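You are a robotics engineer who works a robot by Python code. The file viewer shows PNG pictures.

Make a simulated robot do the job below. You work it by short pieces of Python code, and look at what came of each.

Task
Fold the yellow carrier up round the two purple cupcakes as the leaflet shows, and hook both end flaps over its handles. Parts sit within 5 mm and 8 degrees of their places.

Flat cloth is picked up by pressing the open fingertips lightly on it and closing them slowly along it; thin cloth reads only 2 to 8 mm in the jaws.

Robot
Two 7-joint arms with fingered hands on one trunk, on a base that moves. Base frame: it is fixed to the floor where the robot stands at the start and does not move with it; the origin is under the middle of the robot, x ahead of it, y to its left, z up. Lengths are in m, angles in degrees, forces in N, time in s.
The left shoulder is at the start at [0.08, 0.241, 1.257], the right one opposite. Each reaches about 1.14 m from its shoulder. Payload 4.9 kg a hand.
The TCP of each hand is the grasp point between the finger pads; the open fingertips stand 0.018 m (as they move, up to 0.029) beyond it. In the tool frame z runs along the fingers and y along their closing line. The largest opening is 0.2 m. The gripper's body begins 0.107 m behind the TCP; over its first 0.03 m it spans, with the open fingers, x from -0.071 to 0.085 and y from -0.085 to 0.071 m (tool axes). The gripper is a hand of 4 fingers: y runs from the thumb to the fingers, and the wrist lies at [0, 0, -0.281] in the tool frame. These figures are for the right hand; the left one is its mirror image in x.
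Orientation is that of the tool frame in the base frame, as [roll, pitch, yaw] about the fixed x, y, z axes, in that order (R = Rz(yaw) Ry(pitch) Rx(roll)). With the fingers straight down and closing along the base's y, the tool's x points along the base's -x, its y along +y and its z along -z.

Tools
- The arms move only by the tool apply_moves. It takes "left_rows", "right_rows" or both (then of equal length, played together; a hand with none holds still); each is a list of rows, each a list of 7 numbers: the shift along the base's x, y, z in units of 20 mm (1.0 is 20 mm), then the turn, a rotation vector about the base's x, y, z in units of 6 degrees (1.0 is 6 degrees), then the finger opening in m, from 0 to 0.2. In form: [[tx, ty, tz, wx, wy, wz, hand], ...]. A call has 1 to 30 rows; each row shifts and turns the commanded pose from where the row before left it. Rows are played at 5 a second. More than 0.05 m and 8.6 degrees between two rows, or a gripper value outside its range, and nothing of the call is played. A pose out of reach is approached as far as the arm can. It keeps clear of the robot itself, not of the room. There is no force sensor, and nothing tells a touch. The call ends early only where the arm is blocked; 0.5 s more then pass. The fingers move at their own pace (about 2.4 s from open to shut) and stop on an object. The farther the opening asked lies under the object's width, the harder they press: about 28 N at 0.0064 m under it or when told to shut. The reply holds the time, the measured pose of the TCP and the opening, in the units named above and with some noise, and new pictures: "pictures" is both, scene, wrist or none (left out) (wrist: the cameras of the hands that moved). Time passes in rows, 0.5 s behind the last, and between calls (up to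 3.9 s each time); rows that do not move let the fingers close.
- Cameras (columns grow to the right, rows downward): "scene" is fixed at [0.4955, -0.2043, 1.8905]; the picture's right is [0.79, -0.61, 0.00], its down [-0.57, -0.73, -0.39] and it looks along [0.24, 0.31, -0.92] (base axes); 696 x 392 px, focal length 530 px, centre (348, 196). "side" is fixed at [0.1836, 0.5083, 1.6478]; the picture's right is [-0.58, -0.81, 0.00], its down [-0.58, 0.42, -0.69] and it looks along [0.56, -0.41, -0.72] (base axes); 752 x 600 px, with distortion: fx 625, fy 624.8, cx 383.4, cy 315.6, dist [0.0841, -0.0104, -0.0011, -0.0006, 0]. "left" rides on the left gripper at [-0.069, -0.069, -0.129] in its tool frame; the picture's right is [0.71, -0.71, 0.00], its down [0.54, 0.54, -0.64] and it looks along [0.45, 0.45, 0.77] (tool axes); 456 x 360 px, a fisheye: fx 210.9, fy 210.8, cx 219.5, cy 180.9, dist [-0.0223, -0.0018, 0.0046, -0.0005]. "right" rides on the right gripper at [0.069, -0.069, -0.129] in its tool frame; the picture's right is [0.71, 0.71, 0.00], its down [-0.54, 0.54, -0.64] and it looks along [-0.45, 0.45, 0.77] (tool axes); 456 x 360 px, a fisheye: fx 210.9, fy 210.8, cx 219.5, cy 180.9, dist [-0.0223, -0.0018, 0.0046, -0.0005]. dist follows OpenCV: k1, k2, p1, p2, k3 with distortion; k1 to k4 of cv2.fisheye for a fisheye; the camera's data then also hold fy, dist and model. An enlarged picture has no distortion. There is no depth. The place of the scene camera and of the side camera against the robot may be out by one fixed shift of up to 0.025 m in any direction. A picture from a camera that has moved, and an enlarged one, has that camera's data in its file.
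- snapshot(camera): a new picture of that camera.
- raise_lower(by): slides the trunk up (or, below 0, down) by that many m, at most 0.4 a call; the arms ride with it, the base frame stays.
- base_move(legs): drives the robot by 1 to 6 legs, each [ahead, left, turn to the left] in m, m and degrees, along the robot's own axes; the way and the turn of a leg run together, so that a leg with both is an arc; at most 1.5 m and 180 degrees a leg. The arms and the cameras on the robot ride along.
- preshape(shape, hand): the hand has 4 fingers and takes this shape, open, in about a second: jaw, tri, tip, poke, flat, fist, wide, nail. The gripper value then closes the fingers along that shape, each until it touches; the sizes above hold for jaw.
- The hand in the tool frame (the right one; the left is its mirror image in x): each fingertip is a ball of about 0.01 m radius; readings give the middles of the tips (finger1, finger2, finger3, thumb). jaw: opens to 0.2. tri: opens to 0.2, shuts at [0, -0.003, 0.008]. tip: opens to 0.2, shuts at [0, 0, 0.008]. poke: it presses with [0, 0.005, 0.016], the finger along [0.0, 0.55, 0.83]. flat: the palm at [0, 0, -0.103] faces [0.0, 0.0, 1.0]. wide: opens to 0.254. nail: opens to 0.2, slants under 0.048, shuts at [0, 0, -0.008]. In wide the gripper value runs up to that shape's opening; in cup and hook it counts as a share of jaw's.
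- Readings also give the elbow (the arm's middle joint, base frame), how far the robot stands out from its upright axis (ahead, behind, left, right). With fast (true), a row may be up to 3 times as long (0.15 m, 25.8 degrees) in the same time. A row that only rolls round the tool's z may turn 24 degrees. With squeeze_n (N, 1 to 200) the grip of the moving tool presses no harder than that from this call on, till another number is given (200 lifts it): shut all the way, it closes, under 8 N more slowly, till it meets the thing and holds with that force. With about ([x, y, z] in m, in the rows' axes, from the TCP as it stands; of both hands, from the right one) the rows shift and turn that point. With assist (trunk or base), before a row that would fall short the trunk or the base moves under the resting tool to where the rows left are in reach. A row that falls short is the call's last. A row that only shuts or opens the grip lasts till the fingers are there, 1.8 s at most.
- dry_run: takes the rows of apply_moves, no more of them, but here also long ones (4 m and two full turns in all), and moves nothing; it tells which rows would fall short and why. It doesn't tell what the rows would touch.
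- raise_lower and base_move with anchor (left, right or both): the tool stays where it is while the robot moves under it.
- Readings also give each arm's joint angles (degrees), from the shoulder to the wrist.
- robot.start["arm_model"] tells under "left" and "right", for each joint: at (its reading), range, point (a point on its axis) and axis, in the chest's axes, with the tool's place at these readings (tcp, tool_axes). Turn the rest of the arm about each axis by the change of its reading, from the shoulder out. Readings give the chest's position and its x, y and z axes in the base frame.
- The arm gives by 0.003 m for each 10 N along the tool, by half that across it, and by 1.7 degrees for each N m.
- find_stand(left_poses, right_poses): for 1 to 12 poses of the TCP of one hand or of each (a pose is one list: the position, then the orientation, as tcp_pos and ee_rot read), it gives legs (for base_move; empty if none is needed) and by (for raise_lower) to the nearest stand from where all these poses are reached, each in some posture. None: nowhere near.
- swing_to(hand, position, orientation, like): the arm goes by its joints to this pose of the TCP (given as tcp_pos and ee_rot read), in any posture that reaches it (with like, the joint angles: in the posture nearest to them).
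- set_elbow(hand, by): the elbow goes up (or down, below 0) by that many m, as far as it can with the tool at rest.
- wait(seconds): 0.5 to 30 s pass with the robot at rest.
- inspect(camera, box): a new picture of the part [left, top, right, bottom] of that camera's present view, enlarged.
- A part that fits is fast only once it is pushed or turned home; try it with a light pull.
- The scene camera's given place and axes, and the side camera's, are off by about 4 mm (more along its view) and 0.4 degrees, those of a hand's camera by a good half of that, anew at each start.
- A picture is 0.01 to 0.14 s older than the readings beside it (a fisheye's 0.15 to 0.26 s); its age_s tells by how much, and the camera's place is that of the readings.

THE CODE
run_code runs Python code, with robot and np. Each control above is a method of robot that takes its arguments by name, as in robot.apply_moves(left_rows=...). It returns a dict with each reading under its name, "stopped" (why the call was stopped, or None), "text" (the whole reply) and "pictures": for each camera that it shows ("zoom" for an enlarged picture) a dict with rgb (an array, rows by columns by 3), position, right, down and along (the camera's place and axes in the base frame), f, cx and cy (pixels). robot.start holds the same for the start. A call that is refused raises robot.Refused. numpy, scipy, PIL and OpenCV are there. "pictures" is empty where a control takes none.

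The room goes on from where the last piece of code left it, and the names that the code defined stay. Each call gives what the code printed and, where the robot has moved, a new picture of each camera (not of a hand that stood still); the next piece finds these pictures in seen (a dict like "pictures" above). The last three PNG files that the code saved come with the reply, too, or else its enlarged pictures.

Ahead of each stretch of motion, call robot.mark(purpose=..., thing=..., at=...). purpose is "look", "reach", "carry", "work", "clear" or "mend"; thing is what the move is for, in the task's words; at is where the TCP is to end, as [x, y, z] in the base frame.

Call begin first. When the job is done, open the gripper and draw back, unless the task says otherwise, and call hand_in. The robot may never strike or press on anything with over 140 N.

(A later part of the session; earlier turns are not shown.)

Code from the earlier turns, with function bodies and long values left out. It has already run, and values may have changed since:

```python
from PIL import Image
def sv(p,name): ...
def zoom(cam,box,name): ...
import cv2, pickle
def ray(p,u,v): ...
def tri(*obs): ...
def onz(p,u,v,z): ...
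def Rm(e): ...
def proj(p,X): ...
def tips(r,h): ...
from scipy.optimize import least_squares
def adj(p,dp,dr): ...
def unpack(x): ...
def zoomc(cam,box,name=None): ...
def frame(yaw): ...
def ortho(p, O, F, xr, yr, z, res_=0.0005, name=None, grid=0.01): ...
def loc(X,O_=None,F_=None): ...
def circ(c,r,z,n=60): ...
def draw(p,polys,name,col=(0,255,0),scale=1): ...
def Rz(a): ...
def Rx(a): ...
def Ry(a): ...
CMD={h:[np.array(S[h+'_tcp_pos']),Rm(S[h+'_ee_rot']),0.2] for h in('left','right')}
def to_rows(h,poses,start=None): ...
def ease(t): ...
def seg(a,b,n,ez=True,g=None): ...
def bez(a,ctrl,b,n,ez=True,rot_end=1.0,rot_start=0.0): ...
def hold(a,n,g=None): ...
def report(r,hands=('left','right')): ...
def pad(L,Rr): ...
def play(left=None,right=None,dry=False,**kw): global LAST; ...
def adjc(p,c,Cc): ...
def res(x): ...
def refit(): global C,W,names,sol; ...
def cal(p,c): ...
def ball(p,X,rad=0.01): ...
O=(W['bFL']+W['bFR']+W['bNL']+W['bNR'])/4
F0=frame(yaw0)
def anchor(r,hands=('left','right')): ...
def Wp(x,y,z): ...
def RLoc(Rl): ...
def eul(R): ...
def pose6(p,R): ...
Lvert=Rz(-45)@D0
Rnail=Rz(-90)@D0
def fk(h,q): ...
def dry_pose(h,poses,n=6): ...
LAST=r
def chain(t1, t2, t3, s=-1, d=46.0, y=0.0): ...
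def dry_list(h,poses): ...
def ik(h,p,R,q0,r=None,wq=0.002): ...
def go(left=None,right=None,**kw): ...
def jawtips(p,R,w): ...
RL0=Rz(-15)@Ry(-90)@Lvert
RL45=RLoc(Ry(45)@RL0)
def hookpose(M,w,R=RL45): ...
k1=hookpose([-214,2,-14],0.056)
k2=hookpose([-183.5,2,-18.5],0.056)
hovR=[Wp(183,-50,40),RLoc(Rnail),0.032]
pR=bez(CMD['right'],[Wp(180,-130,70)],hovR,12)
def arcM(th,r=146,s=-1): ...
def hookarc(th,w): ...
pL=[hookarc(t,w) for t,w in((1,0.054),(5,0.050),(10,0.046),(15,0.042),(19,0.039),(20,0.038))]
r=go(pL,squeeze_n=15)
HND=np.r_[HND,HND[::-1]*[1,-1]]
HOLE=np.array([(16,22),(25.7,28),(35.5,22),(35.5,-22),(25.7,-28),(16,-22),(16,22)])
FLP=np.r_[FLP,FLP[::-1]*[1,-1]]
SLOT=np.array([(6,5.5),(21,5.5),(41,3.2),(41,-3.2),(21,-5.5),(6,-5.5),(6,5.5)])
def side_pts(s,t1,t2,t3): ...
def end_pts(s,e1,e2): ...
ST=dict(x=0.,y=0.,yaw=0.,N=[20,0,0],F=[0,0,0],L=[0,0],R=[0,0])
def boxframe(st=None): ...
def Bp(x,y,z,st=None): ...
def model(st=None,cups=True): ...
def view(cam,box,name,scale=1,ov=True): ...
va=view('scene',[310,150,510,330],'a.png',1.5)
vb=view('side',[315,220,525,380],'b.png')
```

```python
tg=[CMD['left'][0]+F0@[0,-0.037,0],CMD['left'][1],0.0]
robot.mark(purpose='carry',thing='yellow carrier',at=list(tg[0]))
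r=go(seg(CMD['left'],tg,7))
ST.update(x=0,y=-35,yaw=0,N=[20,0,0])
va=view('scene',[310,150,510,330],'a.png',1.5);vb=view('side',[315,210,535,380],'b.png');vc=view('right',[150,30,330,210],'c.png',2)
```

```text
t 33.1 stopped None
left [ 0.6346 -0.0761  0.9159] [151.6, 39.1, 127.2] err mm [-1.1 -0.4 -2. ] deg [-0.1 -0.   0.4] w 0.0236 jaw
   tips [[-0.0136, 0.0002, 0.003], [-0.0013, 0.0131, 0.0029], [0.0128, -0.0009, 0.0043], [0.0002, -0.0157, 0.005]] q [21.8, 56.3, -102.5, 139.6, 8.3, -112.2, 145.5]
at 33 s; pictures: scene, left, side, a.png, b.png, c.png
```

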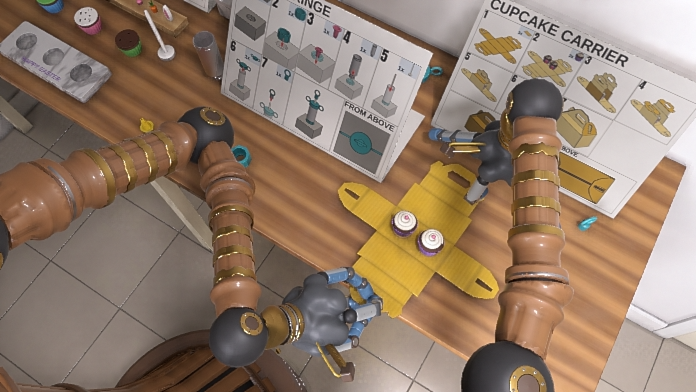

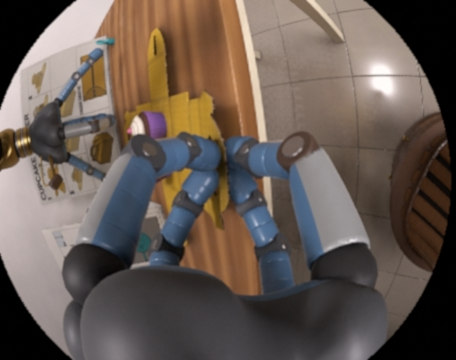

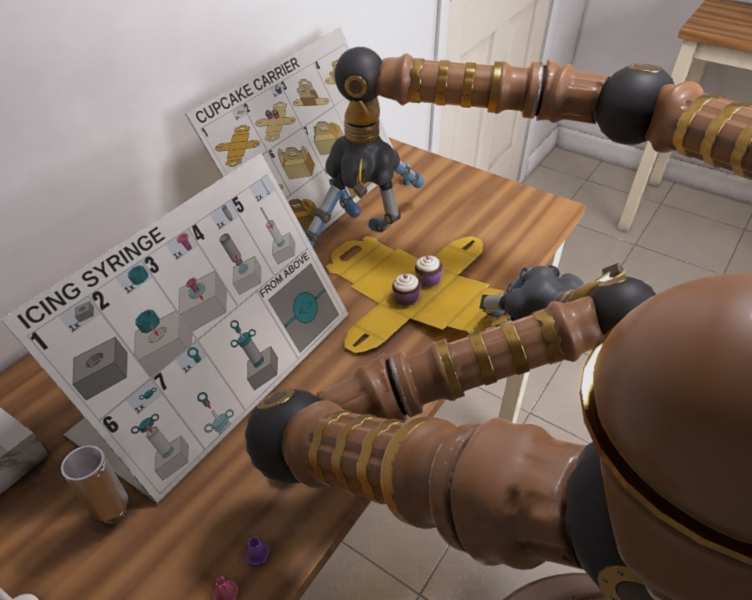

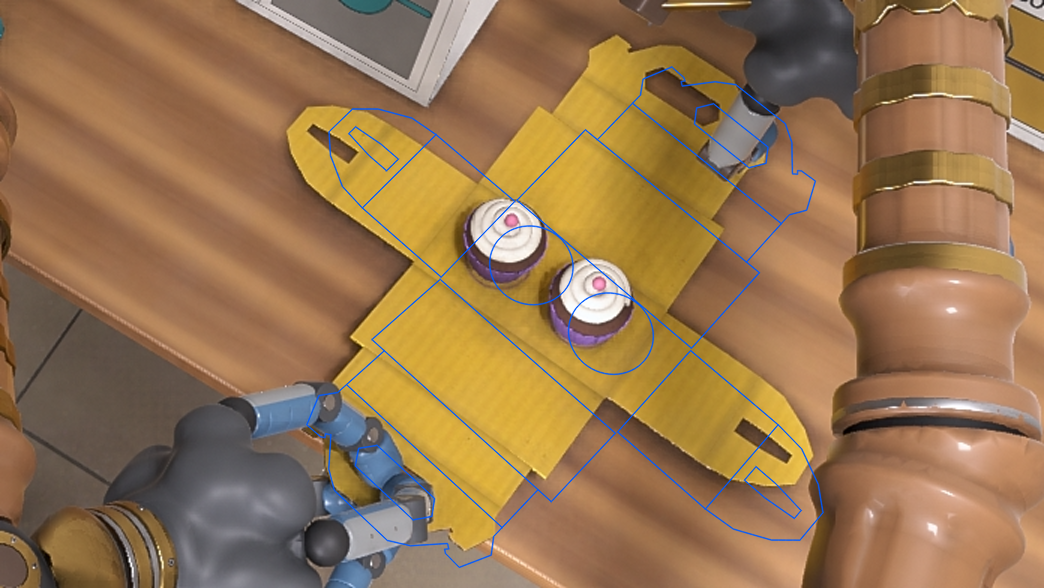

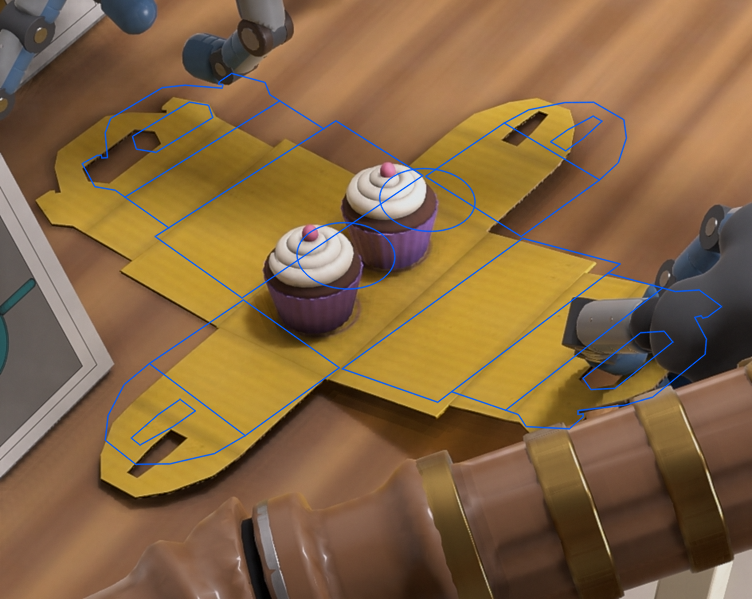

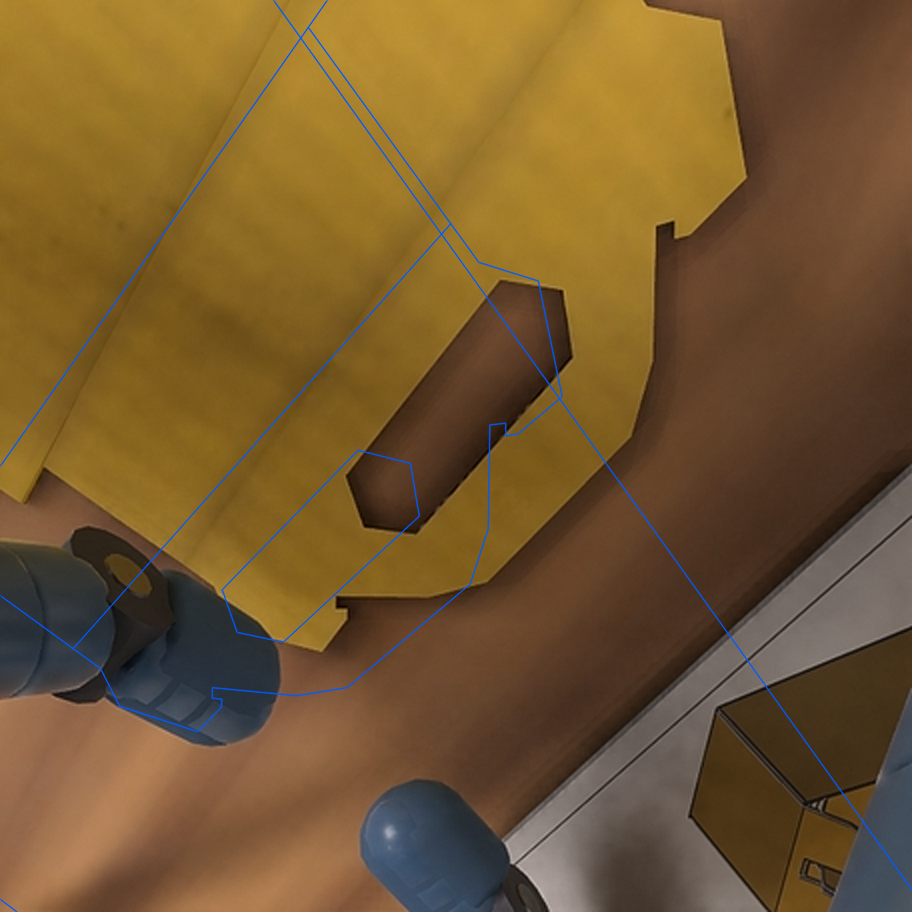

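```python
zc=O[2]
hp=[loc(onz(vc,u/2,v/2,zc)) for u,v in((500,281),(563,291),(572,357),(416,533),(365,526),(347,476),(631,436),(487,582))]
print(np.round(hp,1))
sp=[loc(onz(vb,u,v,zc)) for u,v in((121,271),(284,140),(37,201),(175,97))];print(np.round(sp,1))
cp=[loc(onz(va,u/1.5,v/1.5,zc)) for u,v in((539,107),(722,229),(617,35),(660,44),(682,46))];print(np.round(cp,1))
def fit2(mod,obs):
    mod=np.array(mod,float);obs=np.array(obs)[:,:2]
    f=lambda x:(mod@Rz(x[2])[:2,:2].T+x[:2]-obs).ravel()
    s=least_squares(f,[0,0,0]);return s.x.round(2),np.abs(s.fun).max().round(2)
print(fit2([(153.5,22),(163.2,28),(173,22),(173,-22),(163.2,-28),(153.5,-22),(193.5,20),(193.5,-20)],hp))
print(fit2([(102.5,70),(102.5,-70),(175,58),(175,-58)],sp))
print(fit2([(102.5,70),(102.5,-70),(175,58)],cp[:3]))
print(loc(CMD['right'][0]),loc(LAST['right_tcp_pos']))
```

```text
[[150.6  26.    0. ]
 [160.1  33.3   0. ]
 [170.4  28.4   0. ]
 [175.4 -15.8   0. ]
 [166.2 -22.8   0. ]
 [155.7 -18.1   0. ]
 [191.2  28.8   0. ]
 [195.8 -11.8   0. ]]
[[ 94.2  66.9   0. ]
 [110.1 -71.1   0. ]
 [167.5  62.1   0. ]
 [180.9 -53.7   0. ]]
[[ 93.9  66.1   0. ]
 [108.8 -71.1   0. ]
 [168.   62.8   0. ]
 [182.2  38.2   0. ]
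 [190.9  26.9   0. ]]
(array([  0.94, -13.01,   6.39]), np.float64(0.45))
(array([  0.2 , -13.97,   6.21]), np.float64(1.37))
(array([ -0.36, -13.31,   6.04]), np.float64(1.04))
[183. -50.  40.] [181.3824 -50.1904  42.1308]
at 33 s; pictures: none, as the robot has not moved
```

```python
ST.update(x=0.5,y=-13.3,yaw=6.3,N=[20,0,0])
CMD['right'][0]=CMD['right'][0]+F0@np.array([-1.5,-0.2,1.8])/1000
def RB(Rl): return boxframe()[1]@Rl
t1=[Bp(182.5,-6,7),RB(Rnail),0.032]
robot.mark(purpose='reach',thing='far handle of the carrier',at=list(Bp(182.5,-6,0)))
r=go(right=bez(CMD['right'],[Bp(182.5,-8,35)],t1,6))
vc=zoomc('right',[150,100,290,240]);vb=zoomc('side',[315,195,415,285])
tr=tips(r,'right')
draw(vc,model()[4:8]+[ball(vc,t) for t in tr[[1,3]]],'a.png',scale=2);draw(vb,model()[4:8]+[ball(vb,t) for t in tr[[1,3]]],'b.png')
print(loc(tr,*boxframe()).round(1))
```

```text
t 35.0 stopped None
right [0.9776 0.01   0.8669] [-179.8, 0.1, 104.4] err mm [-0.7  1.1 -1.2] deg [-0.1  0.2 -0.1] w 0.0324 nail
   tips [[0.1462, -0.0007, -0.0124], [0.0003, 0.0261, -0.0081], [-0.1453, -0.0001, -0.0143], [0.0001, -0.0251, -0.0072]] q [8.1, 77.7, -82.6, 55.1, 75.5, -88.9, 32.0]
[[ 181.8  141.5   18. ]
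 [ 208.3   -4.5   13.8]
 [ 181.8 -150.    20.4]
 [ 157.1   -4.6   13.1]]
at 35 s; pictures: scene, right, side, a.png, b.png
```

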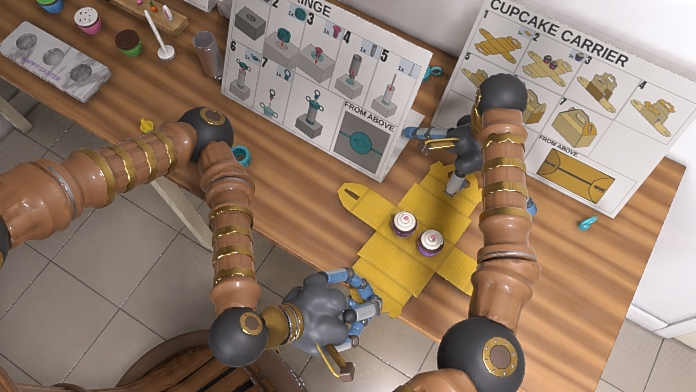

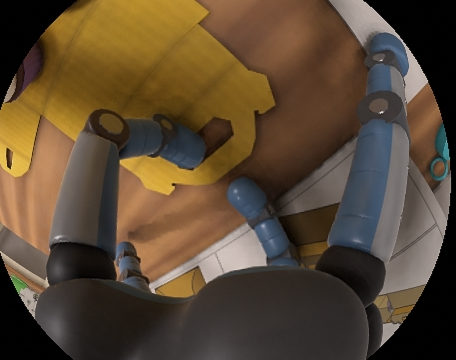

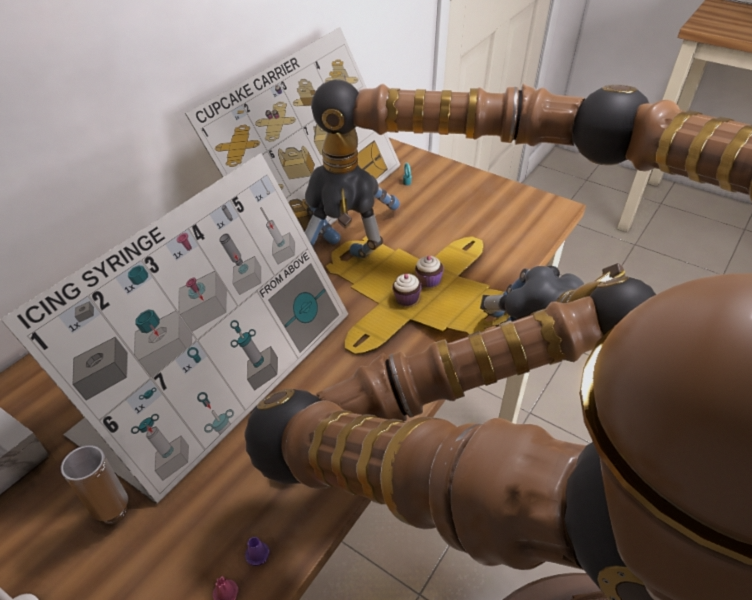

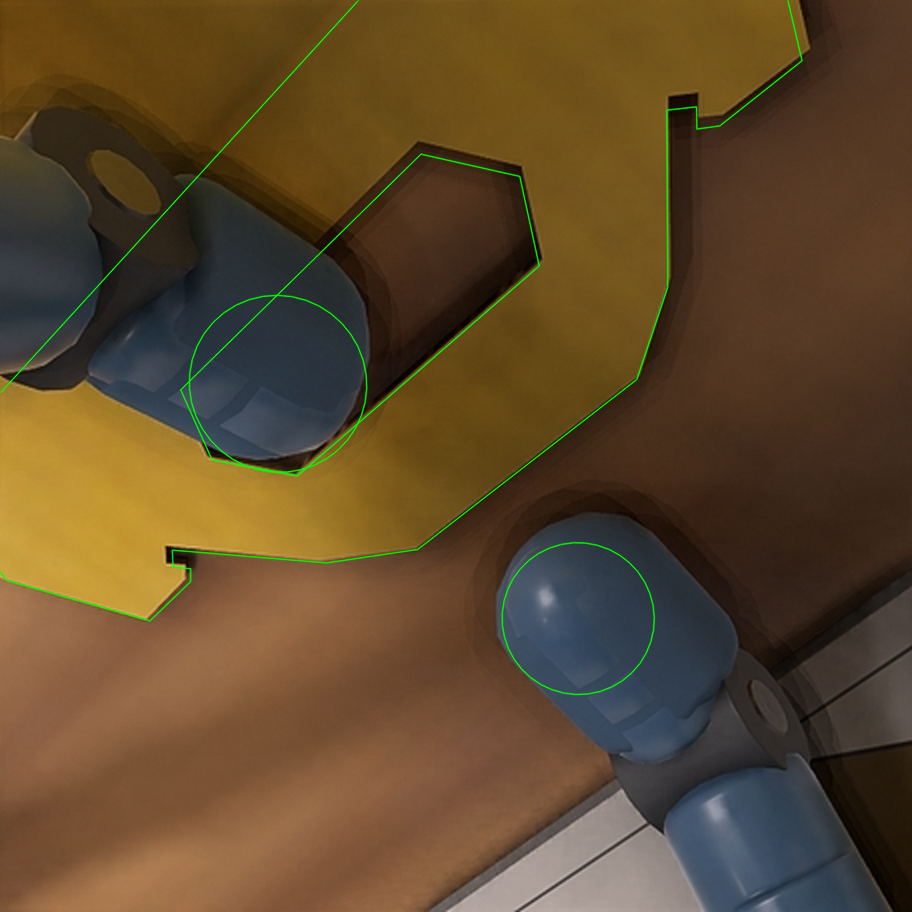

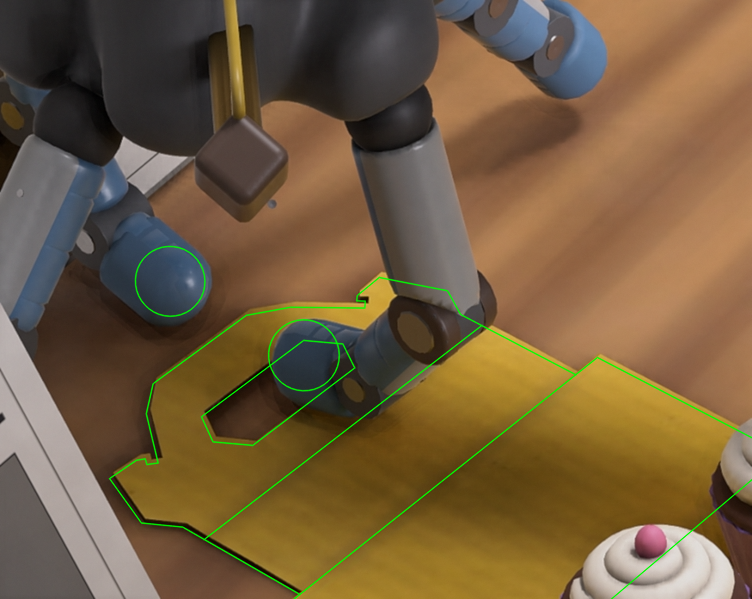

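```python
t2=[Bp(184.5,-5,0.0),RB(Rnail),0.032]
r=go(right=seg(CMD['right'],t2,3)+hold(t2,1),pictures='none')
print(loc(tips(r,'right'),*boxframe()).round(1))
zoomc('side',[320,215,395,275],'c.png')
r=go(right=hold(t2,2,0.0),squeeze_n=5)
vc=zoomc('right',[165,105,275,215]);vb=zoomc('side',[320,215,395,275])
tr=tips(r,'right')
draw(vc,model()[4:8]+[ball(vc,t) for t in tr[[1,3]]],'a.png',scale=2);draw(vb,model()[4:8]+[ball(vb,t) for t in tr[[1,3]]],'b.png')
print(loc(tr,*boxframe()).round(1))
```

```text
t 36.0 stopped None
right [0.9801 0.0103 0.8615] [-179.7, 0.1, 104.3] err mm [ 0.1 -0.1  0.4] deg [-0.2  0.3 -0.2] w 0.0329 nail
   tips [[0.1462, -0.0007, -0.0124], [0.0004, 0.025, -0.009], [-0.1453, -0.0001, -0.0143], [0.0003, -0.0252, -0.0088]] q [7.5, 77.4, -82.5, 53.9, 75.3, -88.5, 31.4]
[[ 184.6  141.1   12.6]
 [ 209.7   -4.8    9.3]
 [ 184.  -150.4   15. ]
 [ 159.5   -4.7    9.4]]
t 37.1 stopped None
right [0.9805 0.0108 0.8618] [-179.9, 0.1, 104.3] err mm [0.5 0.4 0.7] deg [-0.1  0.1 -0.2] w 0.0131 nail
   tips [[0.1462, -0.0007, -0.0124], [0.0001, 0.0144, -0.0079], [-0.1453, -0.0001, -0.0143], [-0.0003, -0.0181, -0.0081]] q [7.6, 77.4, -82.5, 54.0, 75.3, -88.4, 31.4]
[[ 185.   141.5   12.9]
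 [ 199.5   -4.7    8.6]
 [ 184.5 -150.    15.3]
 [ 167.    -4.9    8.9]]
at 37 s; pictures: scene, right, side, c.png, a.png, b.png
```

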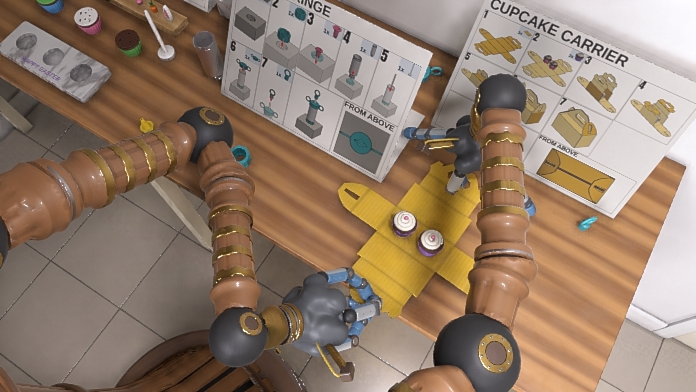

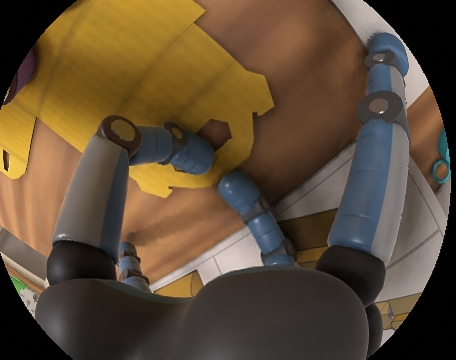

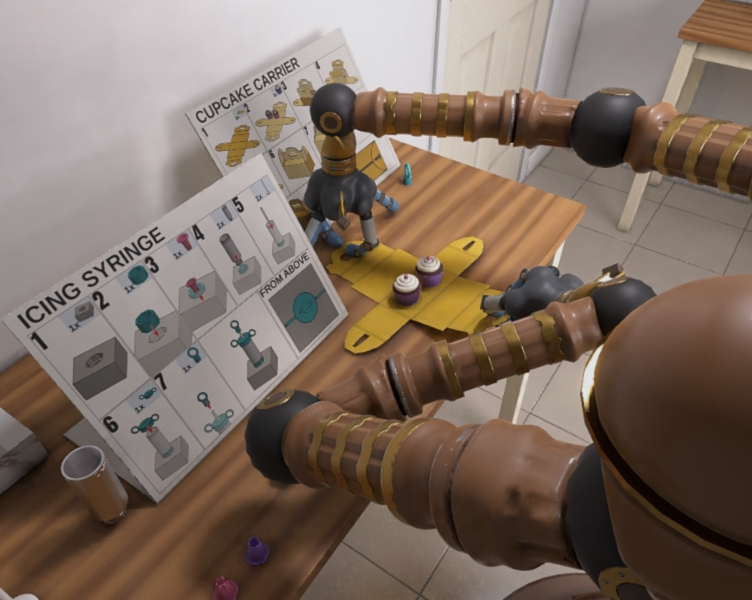

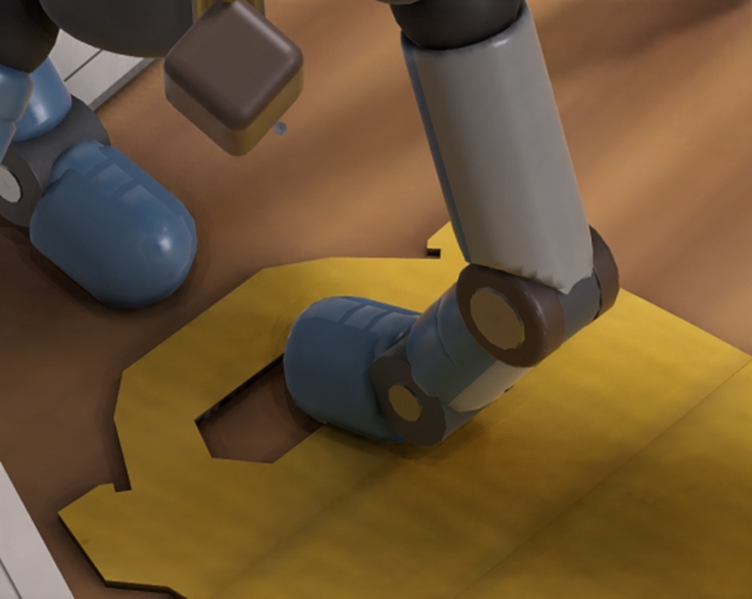

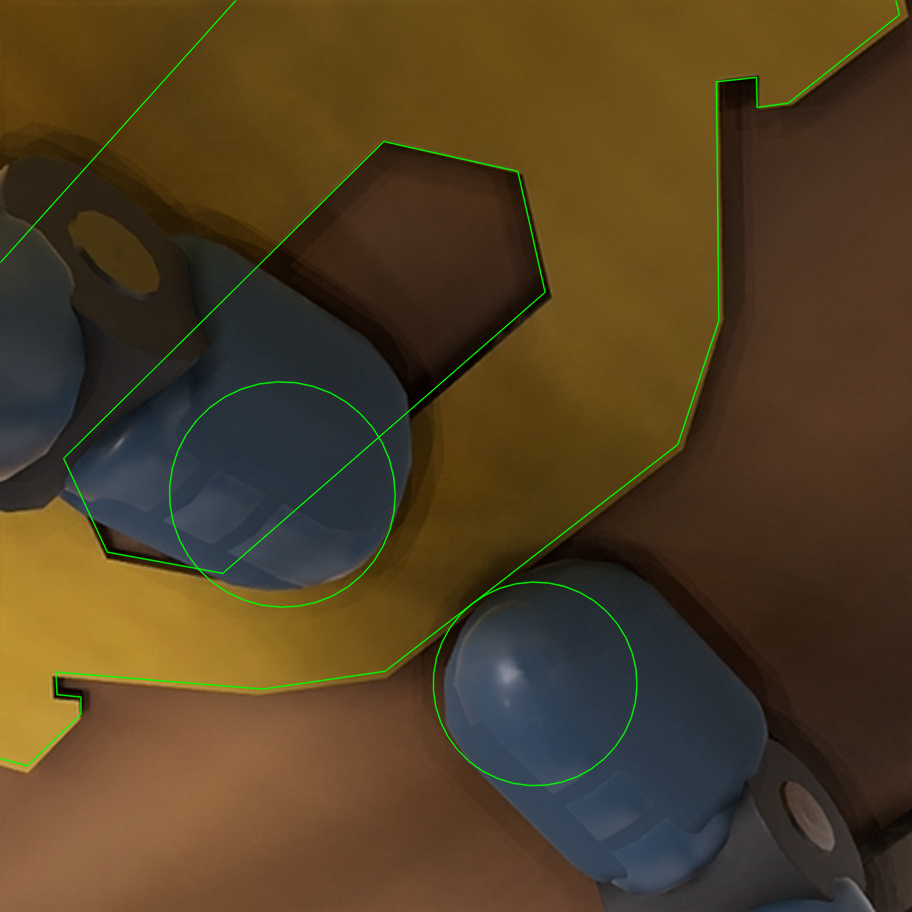

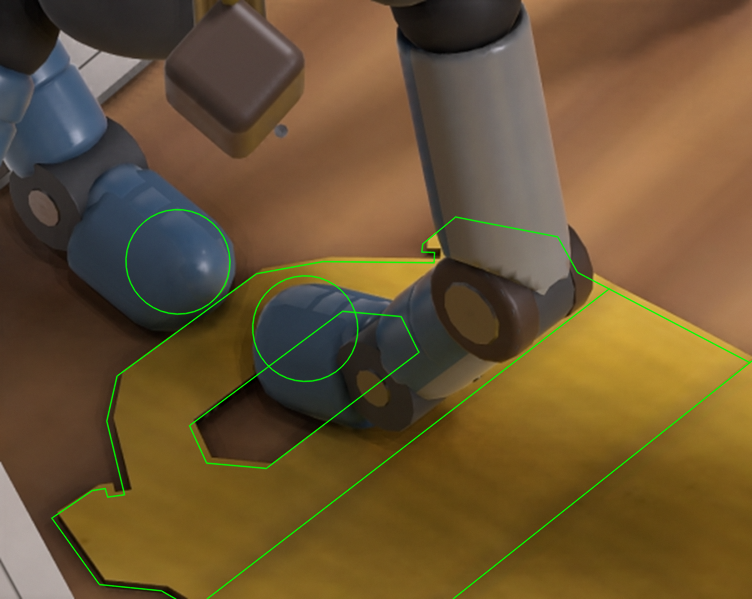

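```python
ps=hold(CMD['right'],1)
for th in(1,3,5.5,8,9):
    a=np.radians(th);ps.append([Bp(36+148.5*np.cos(a),-5,148.5*np.sin(a)),RB(Ry(-th)@Rnail),0.0])
robot.mark(purpose='work',thing='far side wall of the carrier',at=list(ps[-1][0]))
r=go(right=ps)
vc=zoomc('right',[150,90,290,230]);vb=zoomc('side',[315,195,415,285])
tr=tips(r,'right')
draw(vc,[ball(vc,t) for t in tr[[1,3]]],'a.png',scale=2);draw(vb,model()[4:8]+[ball(vb,t) for t in tr[[1,3]]],'b.png')
print(loc(tr,*boxframe()).round(1))
```

```text
t 38.8 stopped None
right [0.9777 0.0101 0.8835] [171.0, 0.0, 104.5] err mm [-0.5  0.2 -0.8] deg [ 0. -0. -0.] w 0.0128 nail
   tips [[0.1265, -0.0003, 0.0025], [-0.0004, 0.0158, -0.0079], [-0.1198, -0.0001, 0.0036], [0.0007, -0.0168, -0.0078]] q [14.6, 78.3, -84.7, 69.1, 71.3, -83.6, 39.9]
[[ 182.4  121.8   19.9]
 [ 196.6   -5.1   32.7]
 [ 182.7 -124.5   18.9]
 [ 164.4   -4.    27.5]]
at 39 s; pictures: scene, right, side, a.png, b.png
```

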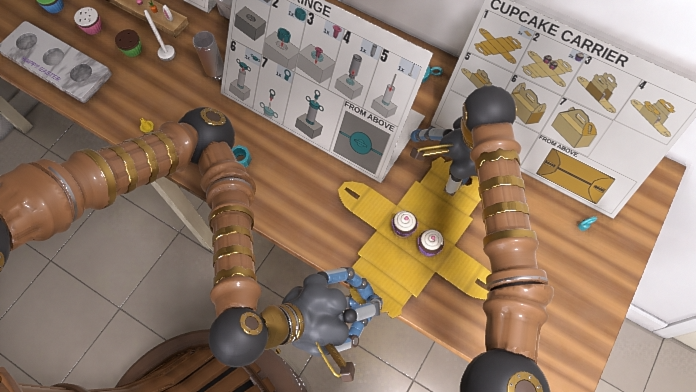

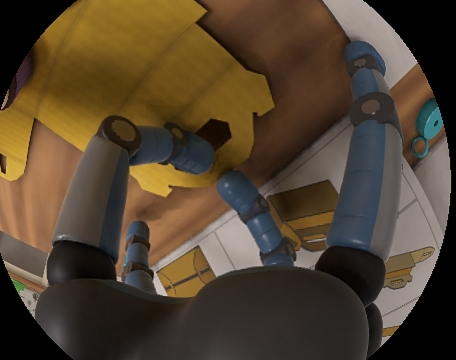

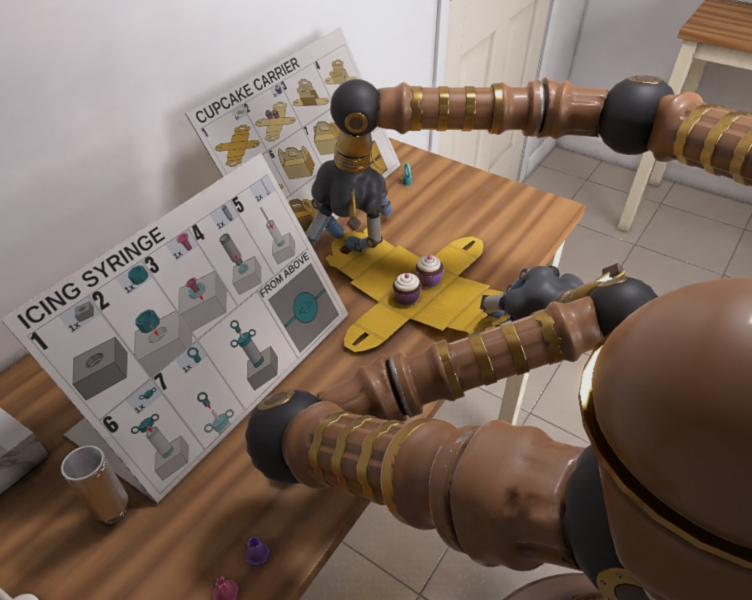

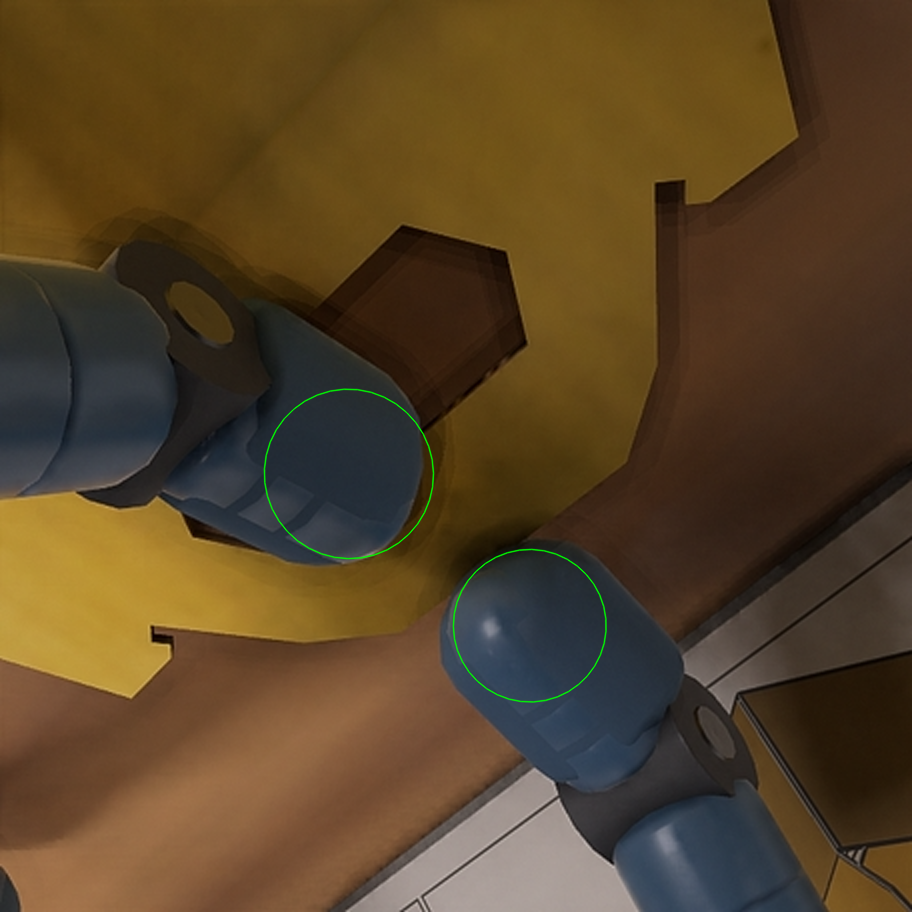

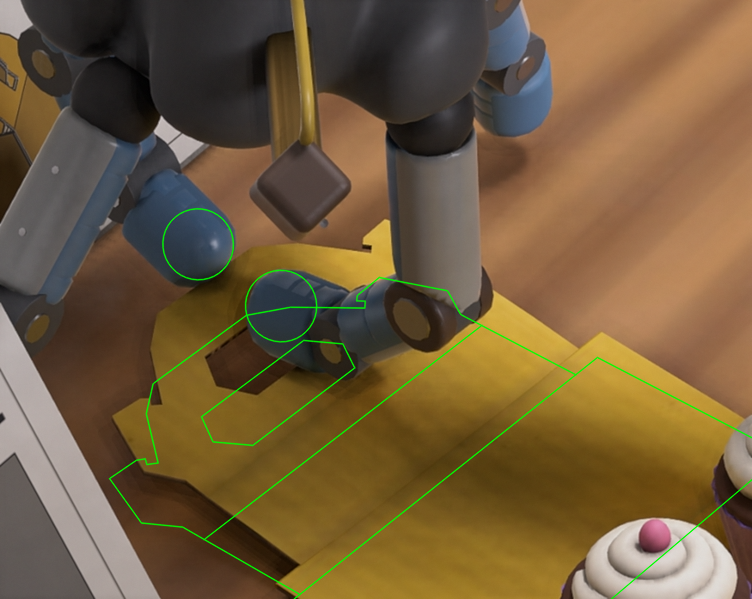

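```python
print(robot.dry_run(right_rows=[[0,0,0,0,0,0,0]],left_rows=[[0,0,0,0,0,0,0]])['text'])
va=zoomc('scene',[320,215,450,325],'a.png');vb=zoomc('side',[390,265,520,350],'b.png');vc=zoomc('left',[130,60,290,270]);sv(vc,'c0.png')
Image.fromarray(cv2.resize(vc['rgb'],None,fx=2,fy=2,interpolation=cv2.INTER_CUBIC)).save('c.png')
print(loc(tips(LAST,'left'),*boxframe()).round(1),LAST['left_fingertips'],LAST['left_grip_width'])
```

```text
every row is in reach
left fingertips at the last pose, as now bent (base frame): [[0.643, -0.084, 0.922], [0.644, -0.067, 0.919], [0.632, -0.069, 0.907], [0.631, -0.087, 0.908]]
right fingertips at the last pose, as now bent (base frame): [[0.947, 0.132, 0.881], [0.991, 0.013, 0.894], [1.009, -0.106, 0.879], [0.961, 0.006, 0.889]]
[[-165.1  -12.4   58.6]
 [-160.6    4.9   57.4]
 [-172.1    5.6   44.3]
 [-177.9  -12.2   46.8]] [[-0.0117, -0.0008, 0.0049], [0.0001, 0.0126, 0.003], [0.0123, 0.0002, 0.0041], [-0.0003, -0.0139, 0.0045]] 0.021
at 39 s; pictures: scene, side, b.png, c0.png, c.png
```

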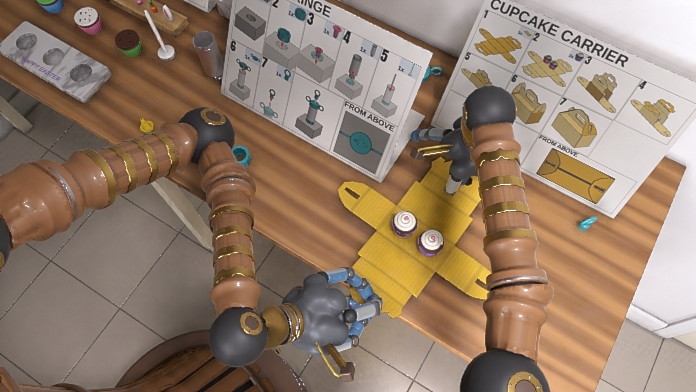

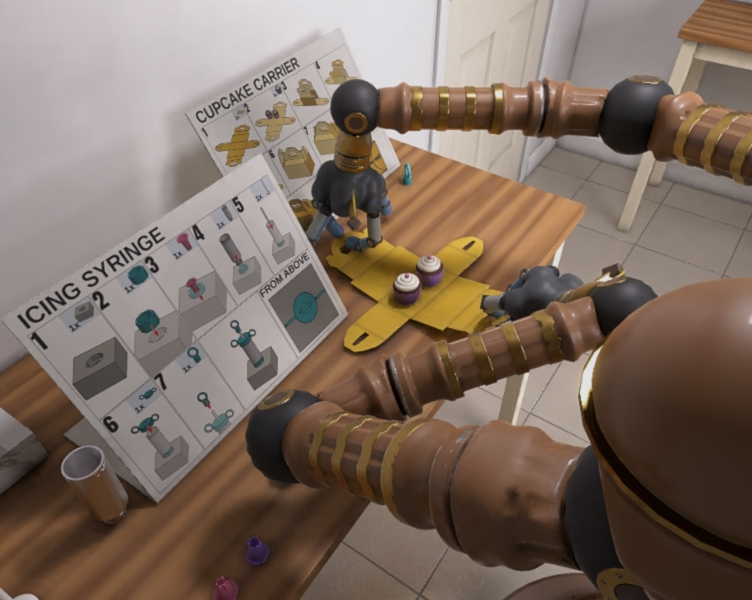

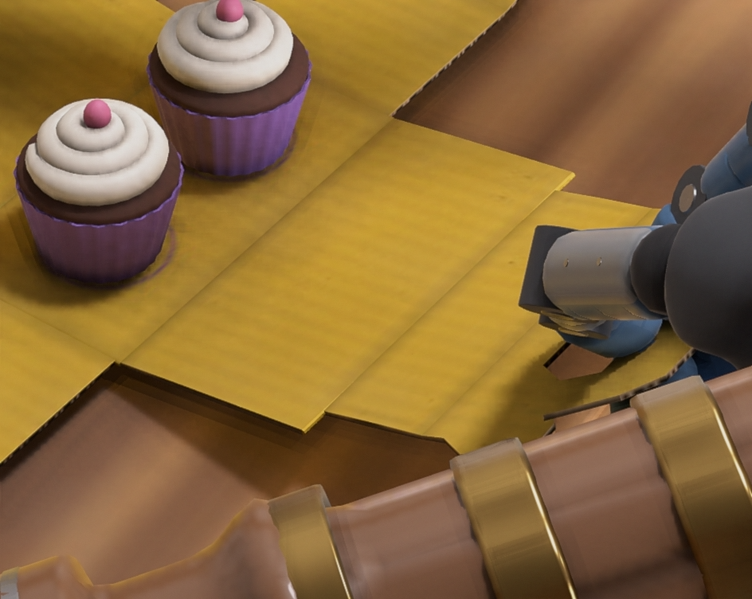

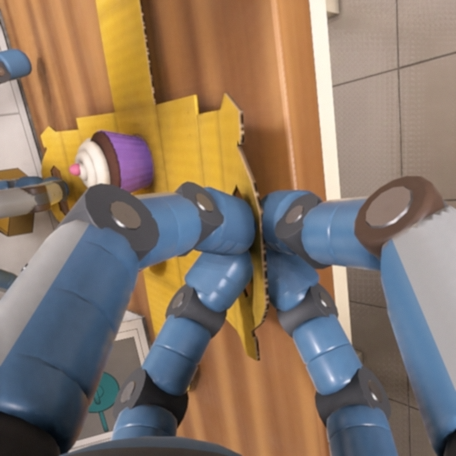

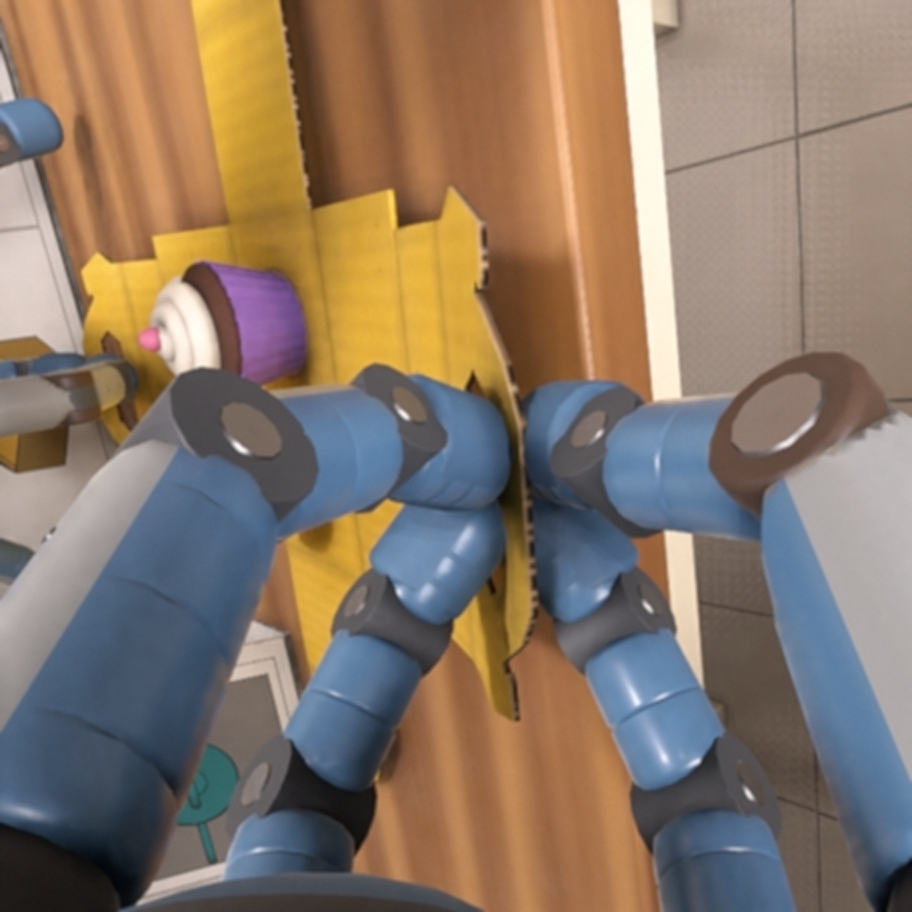

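```python
KEYS=['x','y','z','yaw','ty','tx','N1','N2','N3','F1','F2','F3','L1','L2','R1','R2']
Q=dict(x=0.5,y=-13.3,z=2.,yaw=6.3,ty=4.,tx=0.,N1=12.,N2=3.,N3=-15.,F1=12.,F2=0.,F3=0.,L1=0.,L2=0.,R1=0.,R2=0.)
def qframe(q): return Wp(q['x'],q['y'],q['z']),F0@Rz(q['yaw'])@Ry(q['ty'])@Rx(q['tx'])
HV={'C':(0,60),'k':(8,60),'e':(18,66),'E':(37.5,58),'r':(37,47.5),'n':(31.5,44.5),'s':(48.5,31),'T':(56,20),'h':(16,22),'m':(25.7,28),'H':(35.5,22)}
FV={'s':(19,32.5),'t':(39,22.3),'T':(51,11),'o':(6,5.5),'O':(41,3.2)}
def vert(q,n):
    Y=np.array([0,1.,0]);X=np.array([1.,0,0])
    if n[0] in 'NF':
        s=-1 if n[0]=='N' else 1;g=1 if n[2]=='+' else -1
        A,B,Cc,G,_=chain(q[n[0]+'1'],q[n[0]+'2'],q[n[0]+'3'],s);u=(G-Cc)/46
        p={'A':A+70*g*Y,'B':B+70*g*Y,'b':B+60*g*Y}.get(n[1])
        if p is None: p=Cc+HV[n[1]][0]*u+HV[n[1]][1]*g*Y
    elif n[0] in 'LR':
        s=1 if n[0]=='L' else -1;g=1 if n[2]=='+' else -1
        a=np.radians(q[n[0]+'1']);b=a+np.radians(q[n[0]+'2']);A=np.array([0,s*70.5,-0.8]);B=A+66.5*np.array([0,s*np.cos(a),np.sin(a)]);u=np.array([0,s*np.cos(b),np.sin(b)])
        p={'A':A+34.5*g*X,'B':B+34.5*g*X}.get(n[1])
        if p is None: p=B+FV[n[1]][0]*u+FV[n[1]][1]*g*X
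    else: p=np.array([0,31. if n[1]=='L' else -31.,50.7])
    o,f=qframe(q);return o+f@p/1000
def fitq(obs,free,prior=None,show=True):
    q0=dict(Q)
    def f(x):
        q=dict(q0);q.update(zip(free,x));r=[]
        for pic,sc_,pts in obs:
            for n,(u,v) in pts.items():
                Xw=vert(q,n);mmpp=np.linalg.norm(Xw-pic['position'])*1000/pic['f']
                r+=list((proj(pic,Xw)[0]-[u/sc_,v/sc_])*mmpp)
        r+=[(q[k]-q0[k])/40 for k in free]
        for k,(m,s) in (prior or {}).items(): r.append((q[k]-m)/s)
        return np.array(r)
    s=least_squares(f,[q0[k] for k in free],loss='soft_l1');Q.update(zip(free,[float(v) for v in s.x]))
    if show:
        print({k:round(v,1) for k,v in Q.items()});i=0
        for pic,sc_,pts in obs:
            print('  res',{n:s.fun[i+2*j:i+2*j+2].round(1).tolist() for j,n in enumerate(pts)});i+=2*len(pts)
def model(q=None,cups=True):
    q=q or Q;o,f=qframe(q)
    pl=side_pts(-1,q['N1'],q['N2'],q['N3'])+side_pts(1,q['F1'],q['F2'],q['F3'])+end_pts(1,q['L1'],q['L2'])+end_pts(-1,q['R1'],q['R2'])
    if cups: pl+=[circ([0,y],25,28,24) for y in(31,-31)]
    return [o+np.concatenate([np.linspace(p[i],p[i+1],4) for i in range(len(p)-1)])@f.T/1000 for p in pl]
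fitq([(vb,1,{'NA+':(118,364),'NA-':(396,119),'NB+':(305,431),'NB-':(574,174),'Nb+':(327,411),'Nk+':(445,438),'Nn+':(545,415),'cL':(97,114),'cR':(230,8)}),
(vc,2,{'NB-':(393,190),'Nb-':(397,225),'Nk-':(441,217),'Ne-':(451,186),'NE-':(483,222),'NA-':(312,208),'NE+':(516,719),'Nn-':(476,289),'FB-':(153,237),'FA-':(229,224),'cR':(150,339)})],
['x','y','z','yaw','ty','tx','N1','N2','N3','F1'])
def handle_frame(q,s):
    k='N' if s<0 else 'F';A,B,Cc,G,ph=chain(q[k+'1'],q[k+'2'],q[k+'3'],s);o,f=qframe(q)
    return o+f@Cc/1000,f@Ry(-s*ph)     # origin on the crease, axes as when flat
o,f=handle_frame(Q,-1);print('left tips in handle frame',loc(tips(LAST,'left'),o,f).round(1),loc(LAST['left_tcp_pos'],o,f).round(1),loc(CMD['left'][0],o,f).round(1),(f.T@CMD['left'][1])[:,2])
view('scene',[310,150,510,330],'a.png',1.5);view('side',[315,210,535,380],'b.png');
```

```text
{'x': 1.0, 'y': -13.8, 'z': 5.2, 'yaw': 6.1, 'ty': 4.0, 'tx': 0.4, 'N1': 8.9, 'N2': 10.1, 'N3': -2.7, 'F1': 8.5, 'F2': 0.0, 'F3': 0.0, 'L1': 0.0, 'L2': 0.0, 'R1': 0.0, 'R2': 0.0}
  res {'NA+': [0.5, 0.0], 'NA-': [-0.9, 0.1], 'NB+': [-0.5, 0.5], 'NB-': [-0.0, 0.1], 'Nb+': [-0.9, 0.6], 'Nk+': [0.1, -0.4], 'Nn+': [0.2, 0.1], 'cL': [1.2, -0.1], 'cR': [-1.0, 0.3]}
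  res {'NB-': [-0.3, -0.7], 'Nb-': [-0.3, 0.7], 'Nk-': [0.2, -0.1], 'Ne-': [0.1, -0.7], 'NE-': [-0.3, -1.0], 'NA-': [0.0, 0.2], 'NE+': [-0.0, 1.9], 'Nn-': [0.4, 0.2], 'FB-': [-0.0, -1.0], 'FA-': [0.1, 0.1], 'cR': [-0.4, 0.1]}
left tips in handle frame [[-39.4 -12.    6.9]
 [-34.8   5.3   7.6]
 [-39.5   5.9  -9.1]
 [-45.9 -11.9  -9.3]] [-43.3  -1.6   0.8] [-43.4  -1.6   3. ] [ 0.8823 -0.3348 -0.3309]
at 39 s; pictures: a.png, b.png
```

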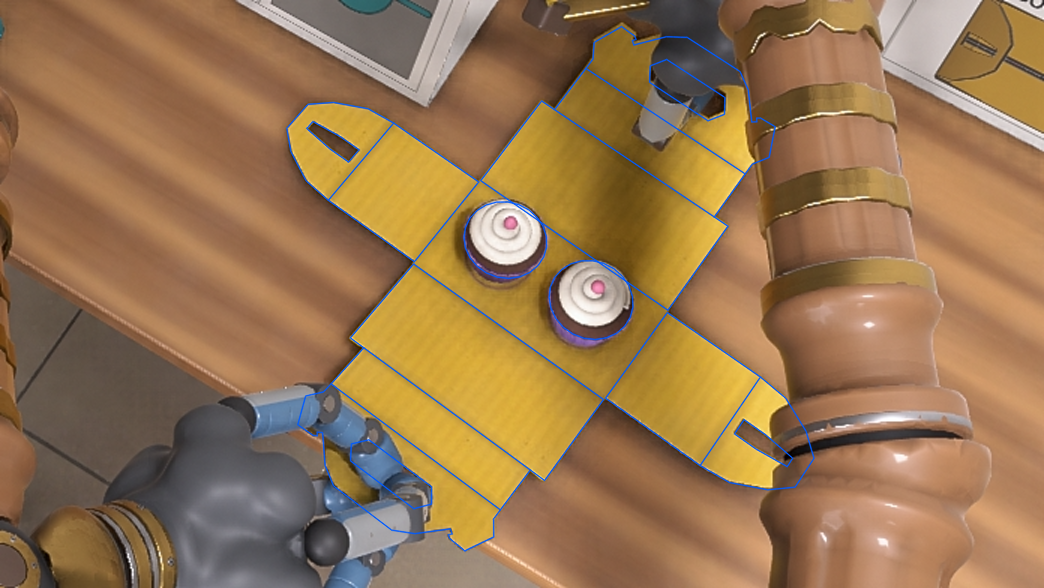

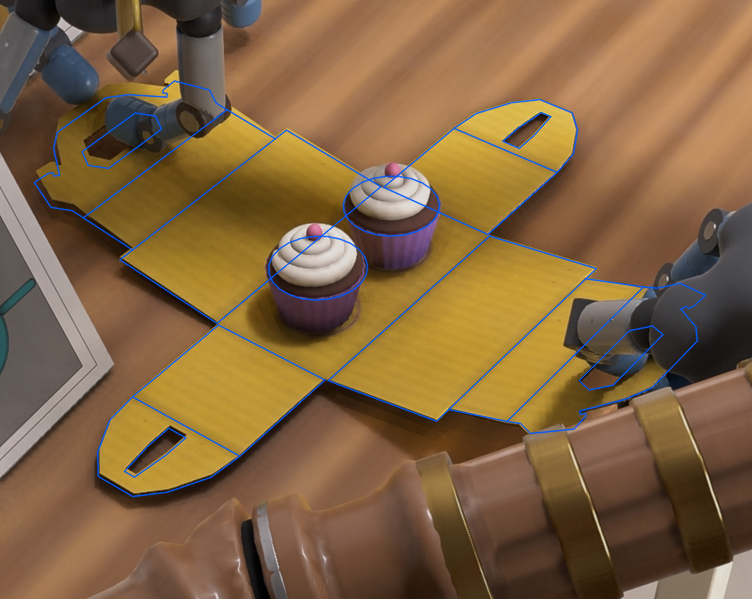

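```python
oN,fN=handle_frame(Q,-1)
gN=loc(CMD['left'][0]+CMD['left'][1]@[0,0,0.004],oN,fN)   # pinch middle in the handle's frame (commanded)
gN[2]=0.5
def flatq(**k):
    q=dict(Q);q.update(z=0,ty=0,tx=0);q.update(k);return q
RLrel=(F0@Rz(Q['yaw'])@Ry(45)).T@CMD['left'][1]      # hand in the frame of a handle at its own pitch
def poseL(q,phh,g=None):
    o,f=handle_frame(q,-1);R=qframe(q)[1]@Ry(phh)@RLrel
    return [o+f@(gN if g is None else g)/1000-R@[0,0,0.004],R,0.0]
def poseRn(q):
    o,f=handle_frame(q,1);return [o+f@np.array([47,-5,1.2])/1000,f@Rnail,0.0]
n=14;pL=[];pR=[]
q_s=flatq(N1=17,N2=10,N3=-3,F1=9,F2=0,F3=0);dL0=CMD['left'][0]-poseL(q_s,45)[0];dR0=CMD['right'][0]-poseRn(q_s)[0]
print(gN,dL0*1000,dR0*1000)
for i in range(1,n+1):
    s=i/n;t=0.5*s+0.5*ease(s);u=ease(min(1,s/0.55))
    q=flatq(y=Q['y']-22*u,N1=17+(46-17)*t,N2=10+8*t,N3=-3+9*t,F1=9+(58-9)*t,F2=4*t,F3=16*max(0,(t-0.5)/0.5))
    a=poseL(q,45+13*t);b=poseRn(q);a[0]=a[0]+dL0*(1-t);b[0]=b[0]+dR0*(1-t);pL.append(a);pR.append(b)
robot.mark(purpose='work',thing='side walls of the carrier',at=list(pR[-1][0]))
r=go(pL,pR);Q.update(q)
va=view('scene',[310,150,510,330],'a.png',1.5);vb=view('side',[315,200,535,380],'b.png');vc=view('left',[70,30,310,270],'c.png',2)
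```

```text
[-39.8617  -2.9216   0.5   ] [-3.0141 -1.0368 -0.7853] [-0.5293  0.9534 -0.3852]
t 42.9 stopped None
left [ 0.6867 -0.0847  0.9769] [166.0, 33.3, 135.3] err mm [-1.1 -0.1  0. ] deg [-0.2 -0.1  0. ] w 0.0207 jaw
   tips [[-0.011, 0.0001, 0.0024], [0.0002, 0.0127, 0.0033], [0.0123, 0.0002, 0.0041], [-0.0001, -0.0123, 0.004]] q [20.8, 56.8, -80.2, 134.3, 31.6, -110.4, 138.1]
right [ 0.9194 -0.0286  0.9819] [134.1, 0.1, 104.5] err mm [-1.4 -0.1 -0.3] deg [-0.1  0.1  0.1] w 0.0 nail
   tips [[0.1204, -0.0002, 0.0025], [0.0001, 0.0067, -0.0083], [-0.1231, 0.0003, 0.0026], [0.0002, -0.0071, -0.008]] q [37.4, 76.1, -90.4, 115.2, 35.5, -74.9, 66.4]
at 43 s; pictures: scene, right, left, side, a.png, b.png, c.png
```

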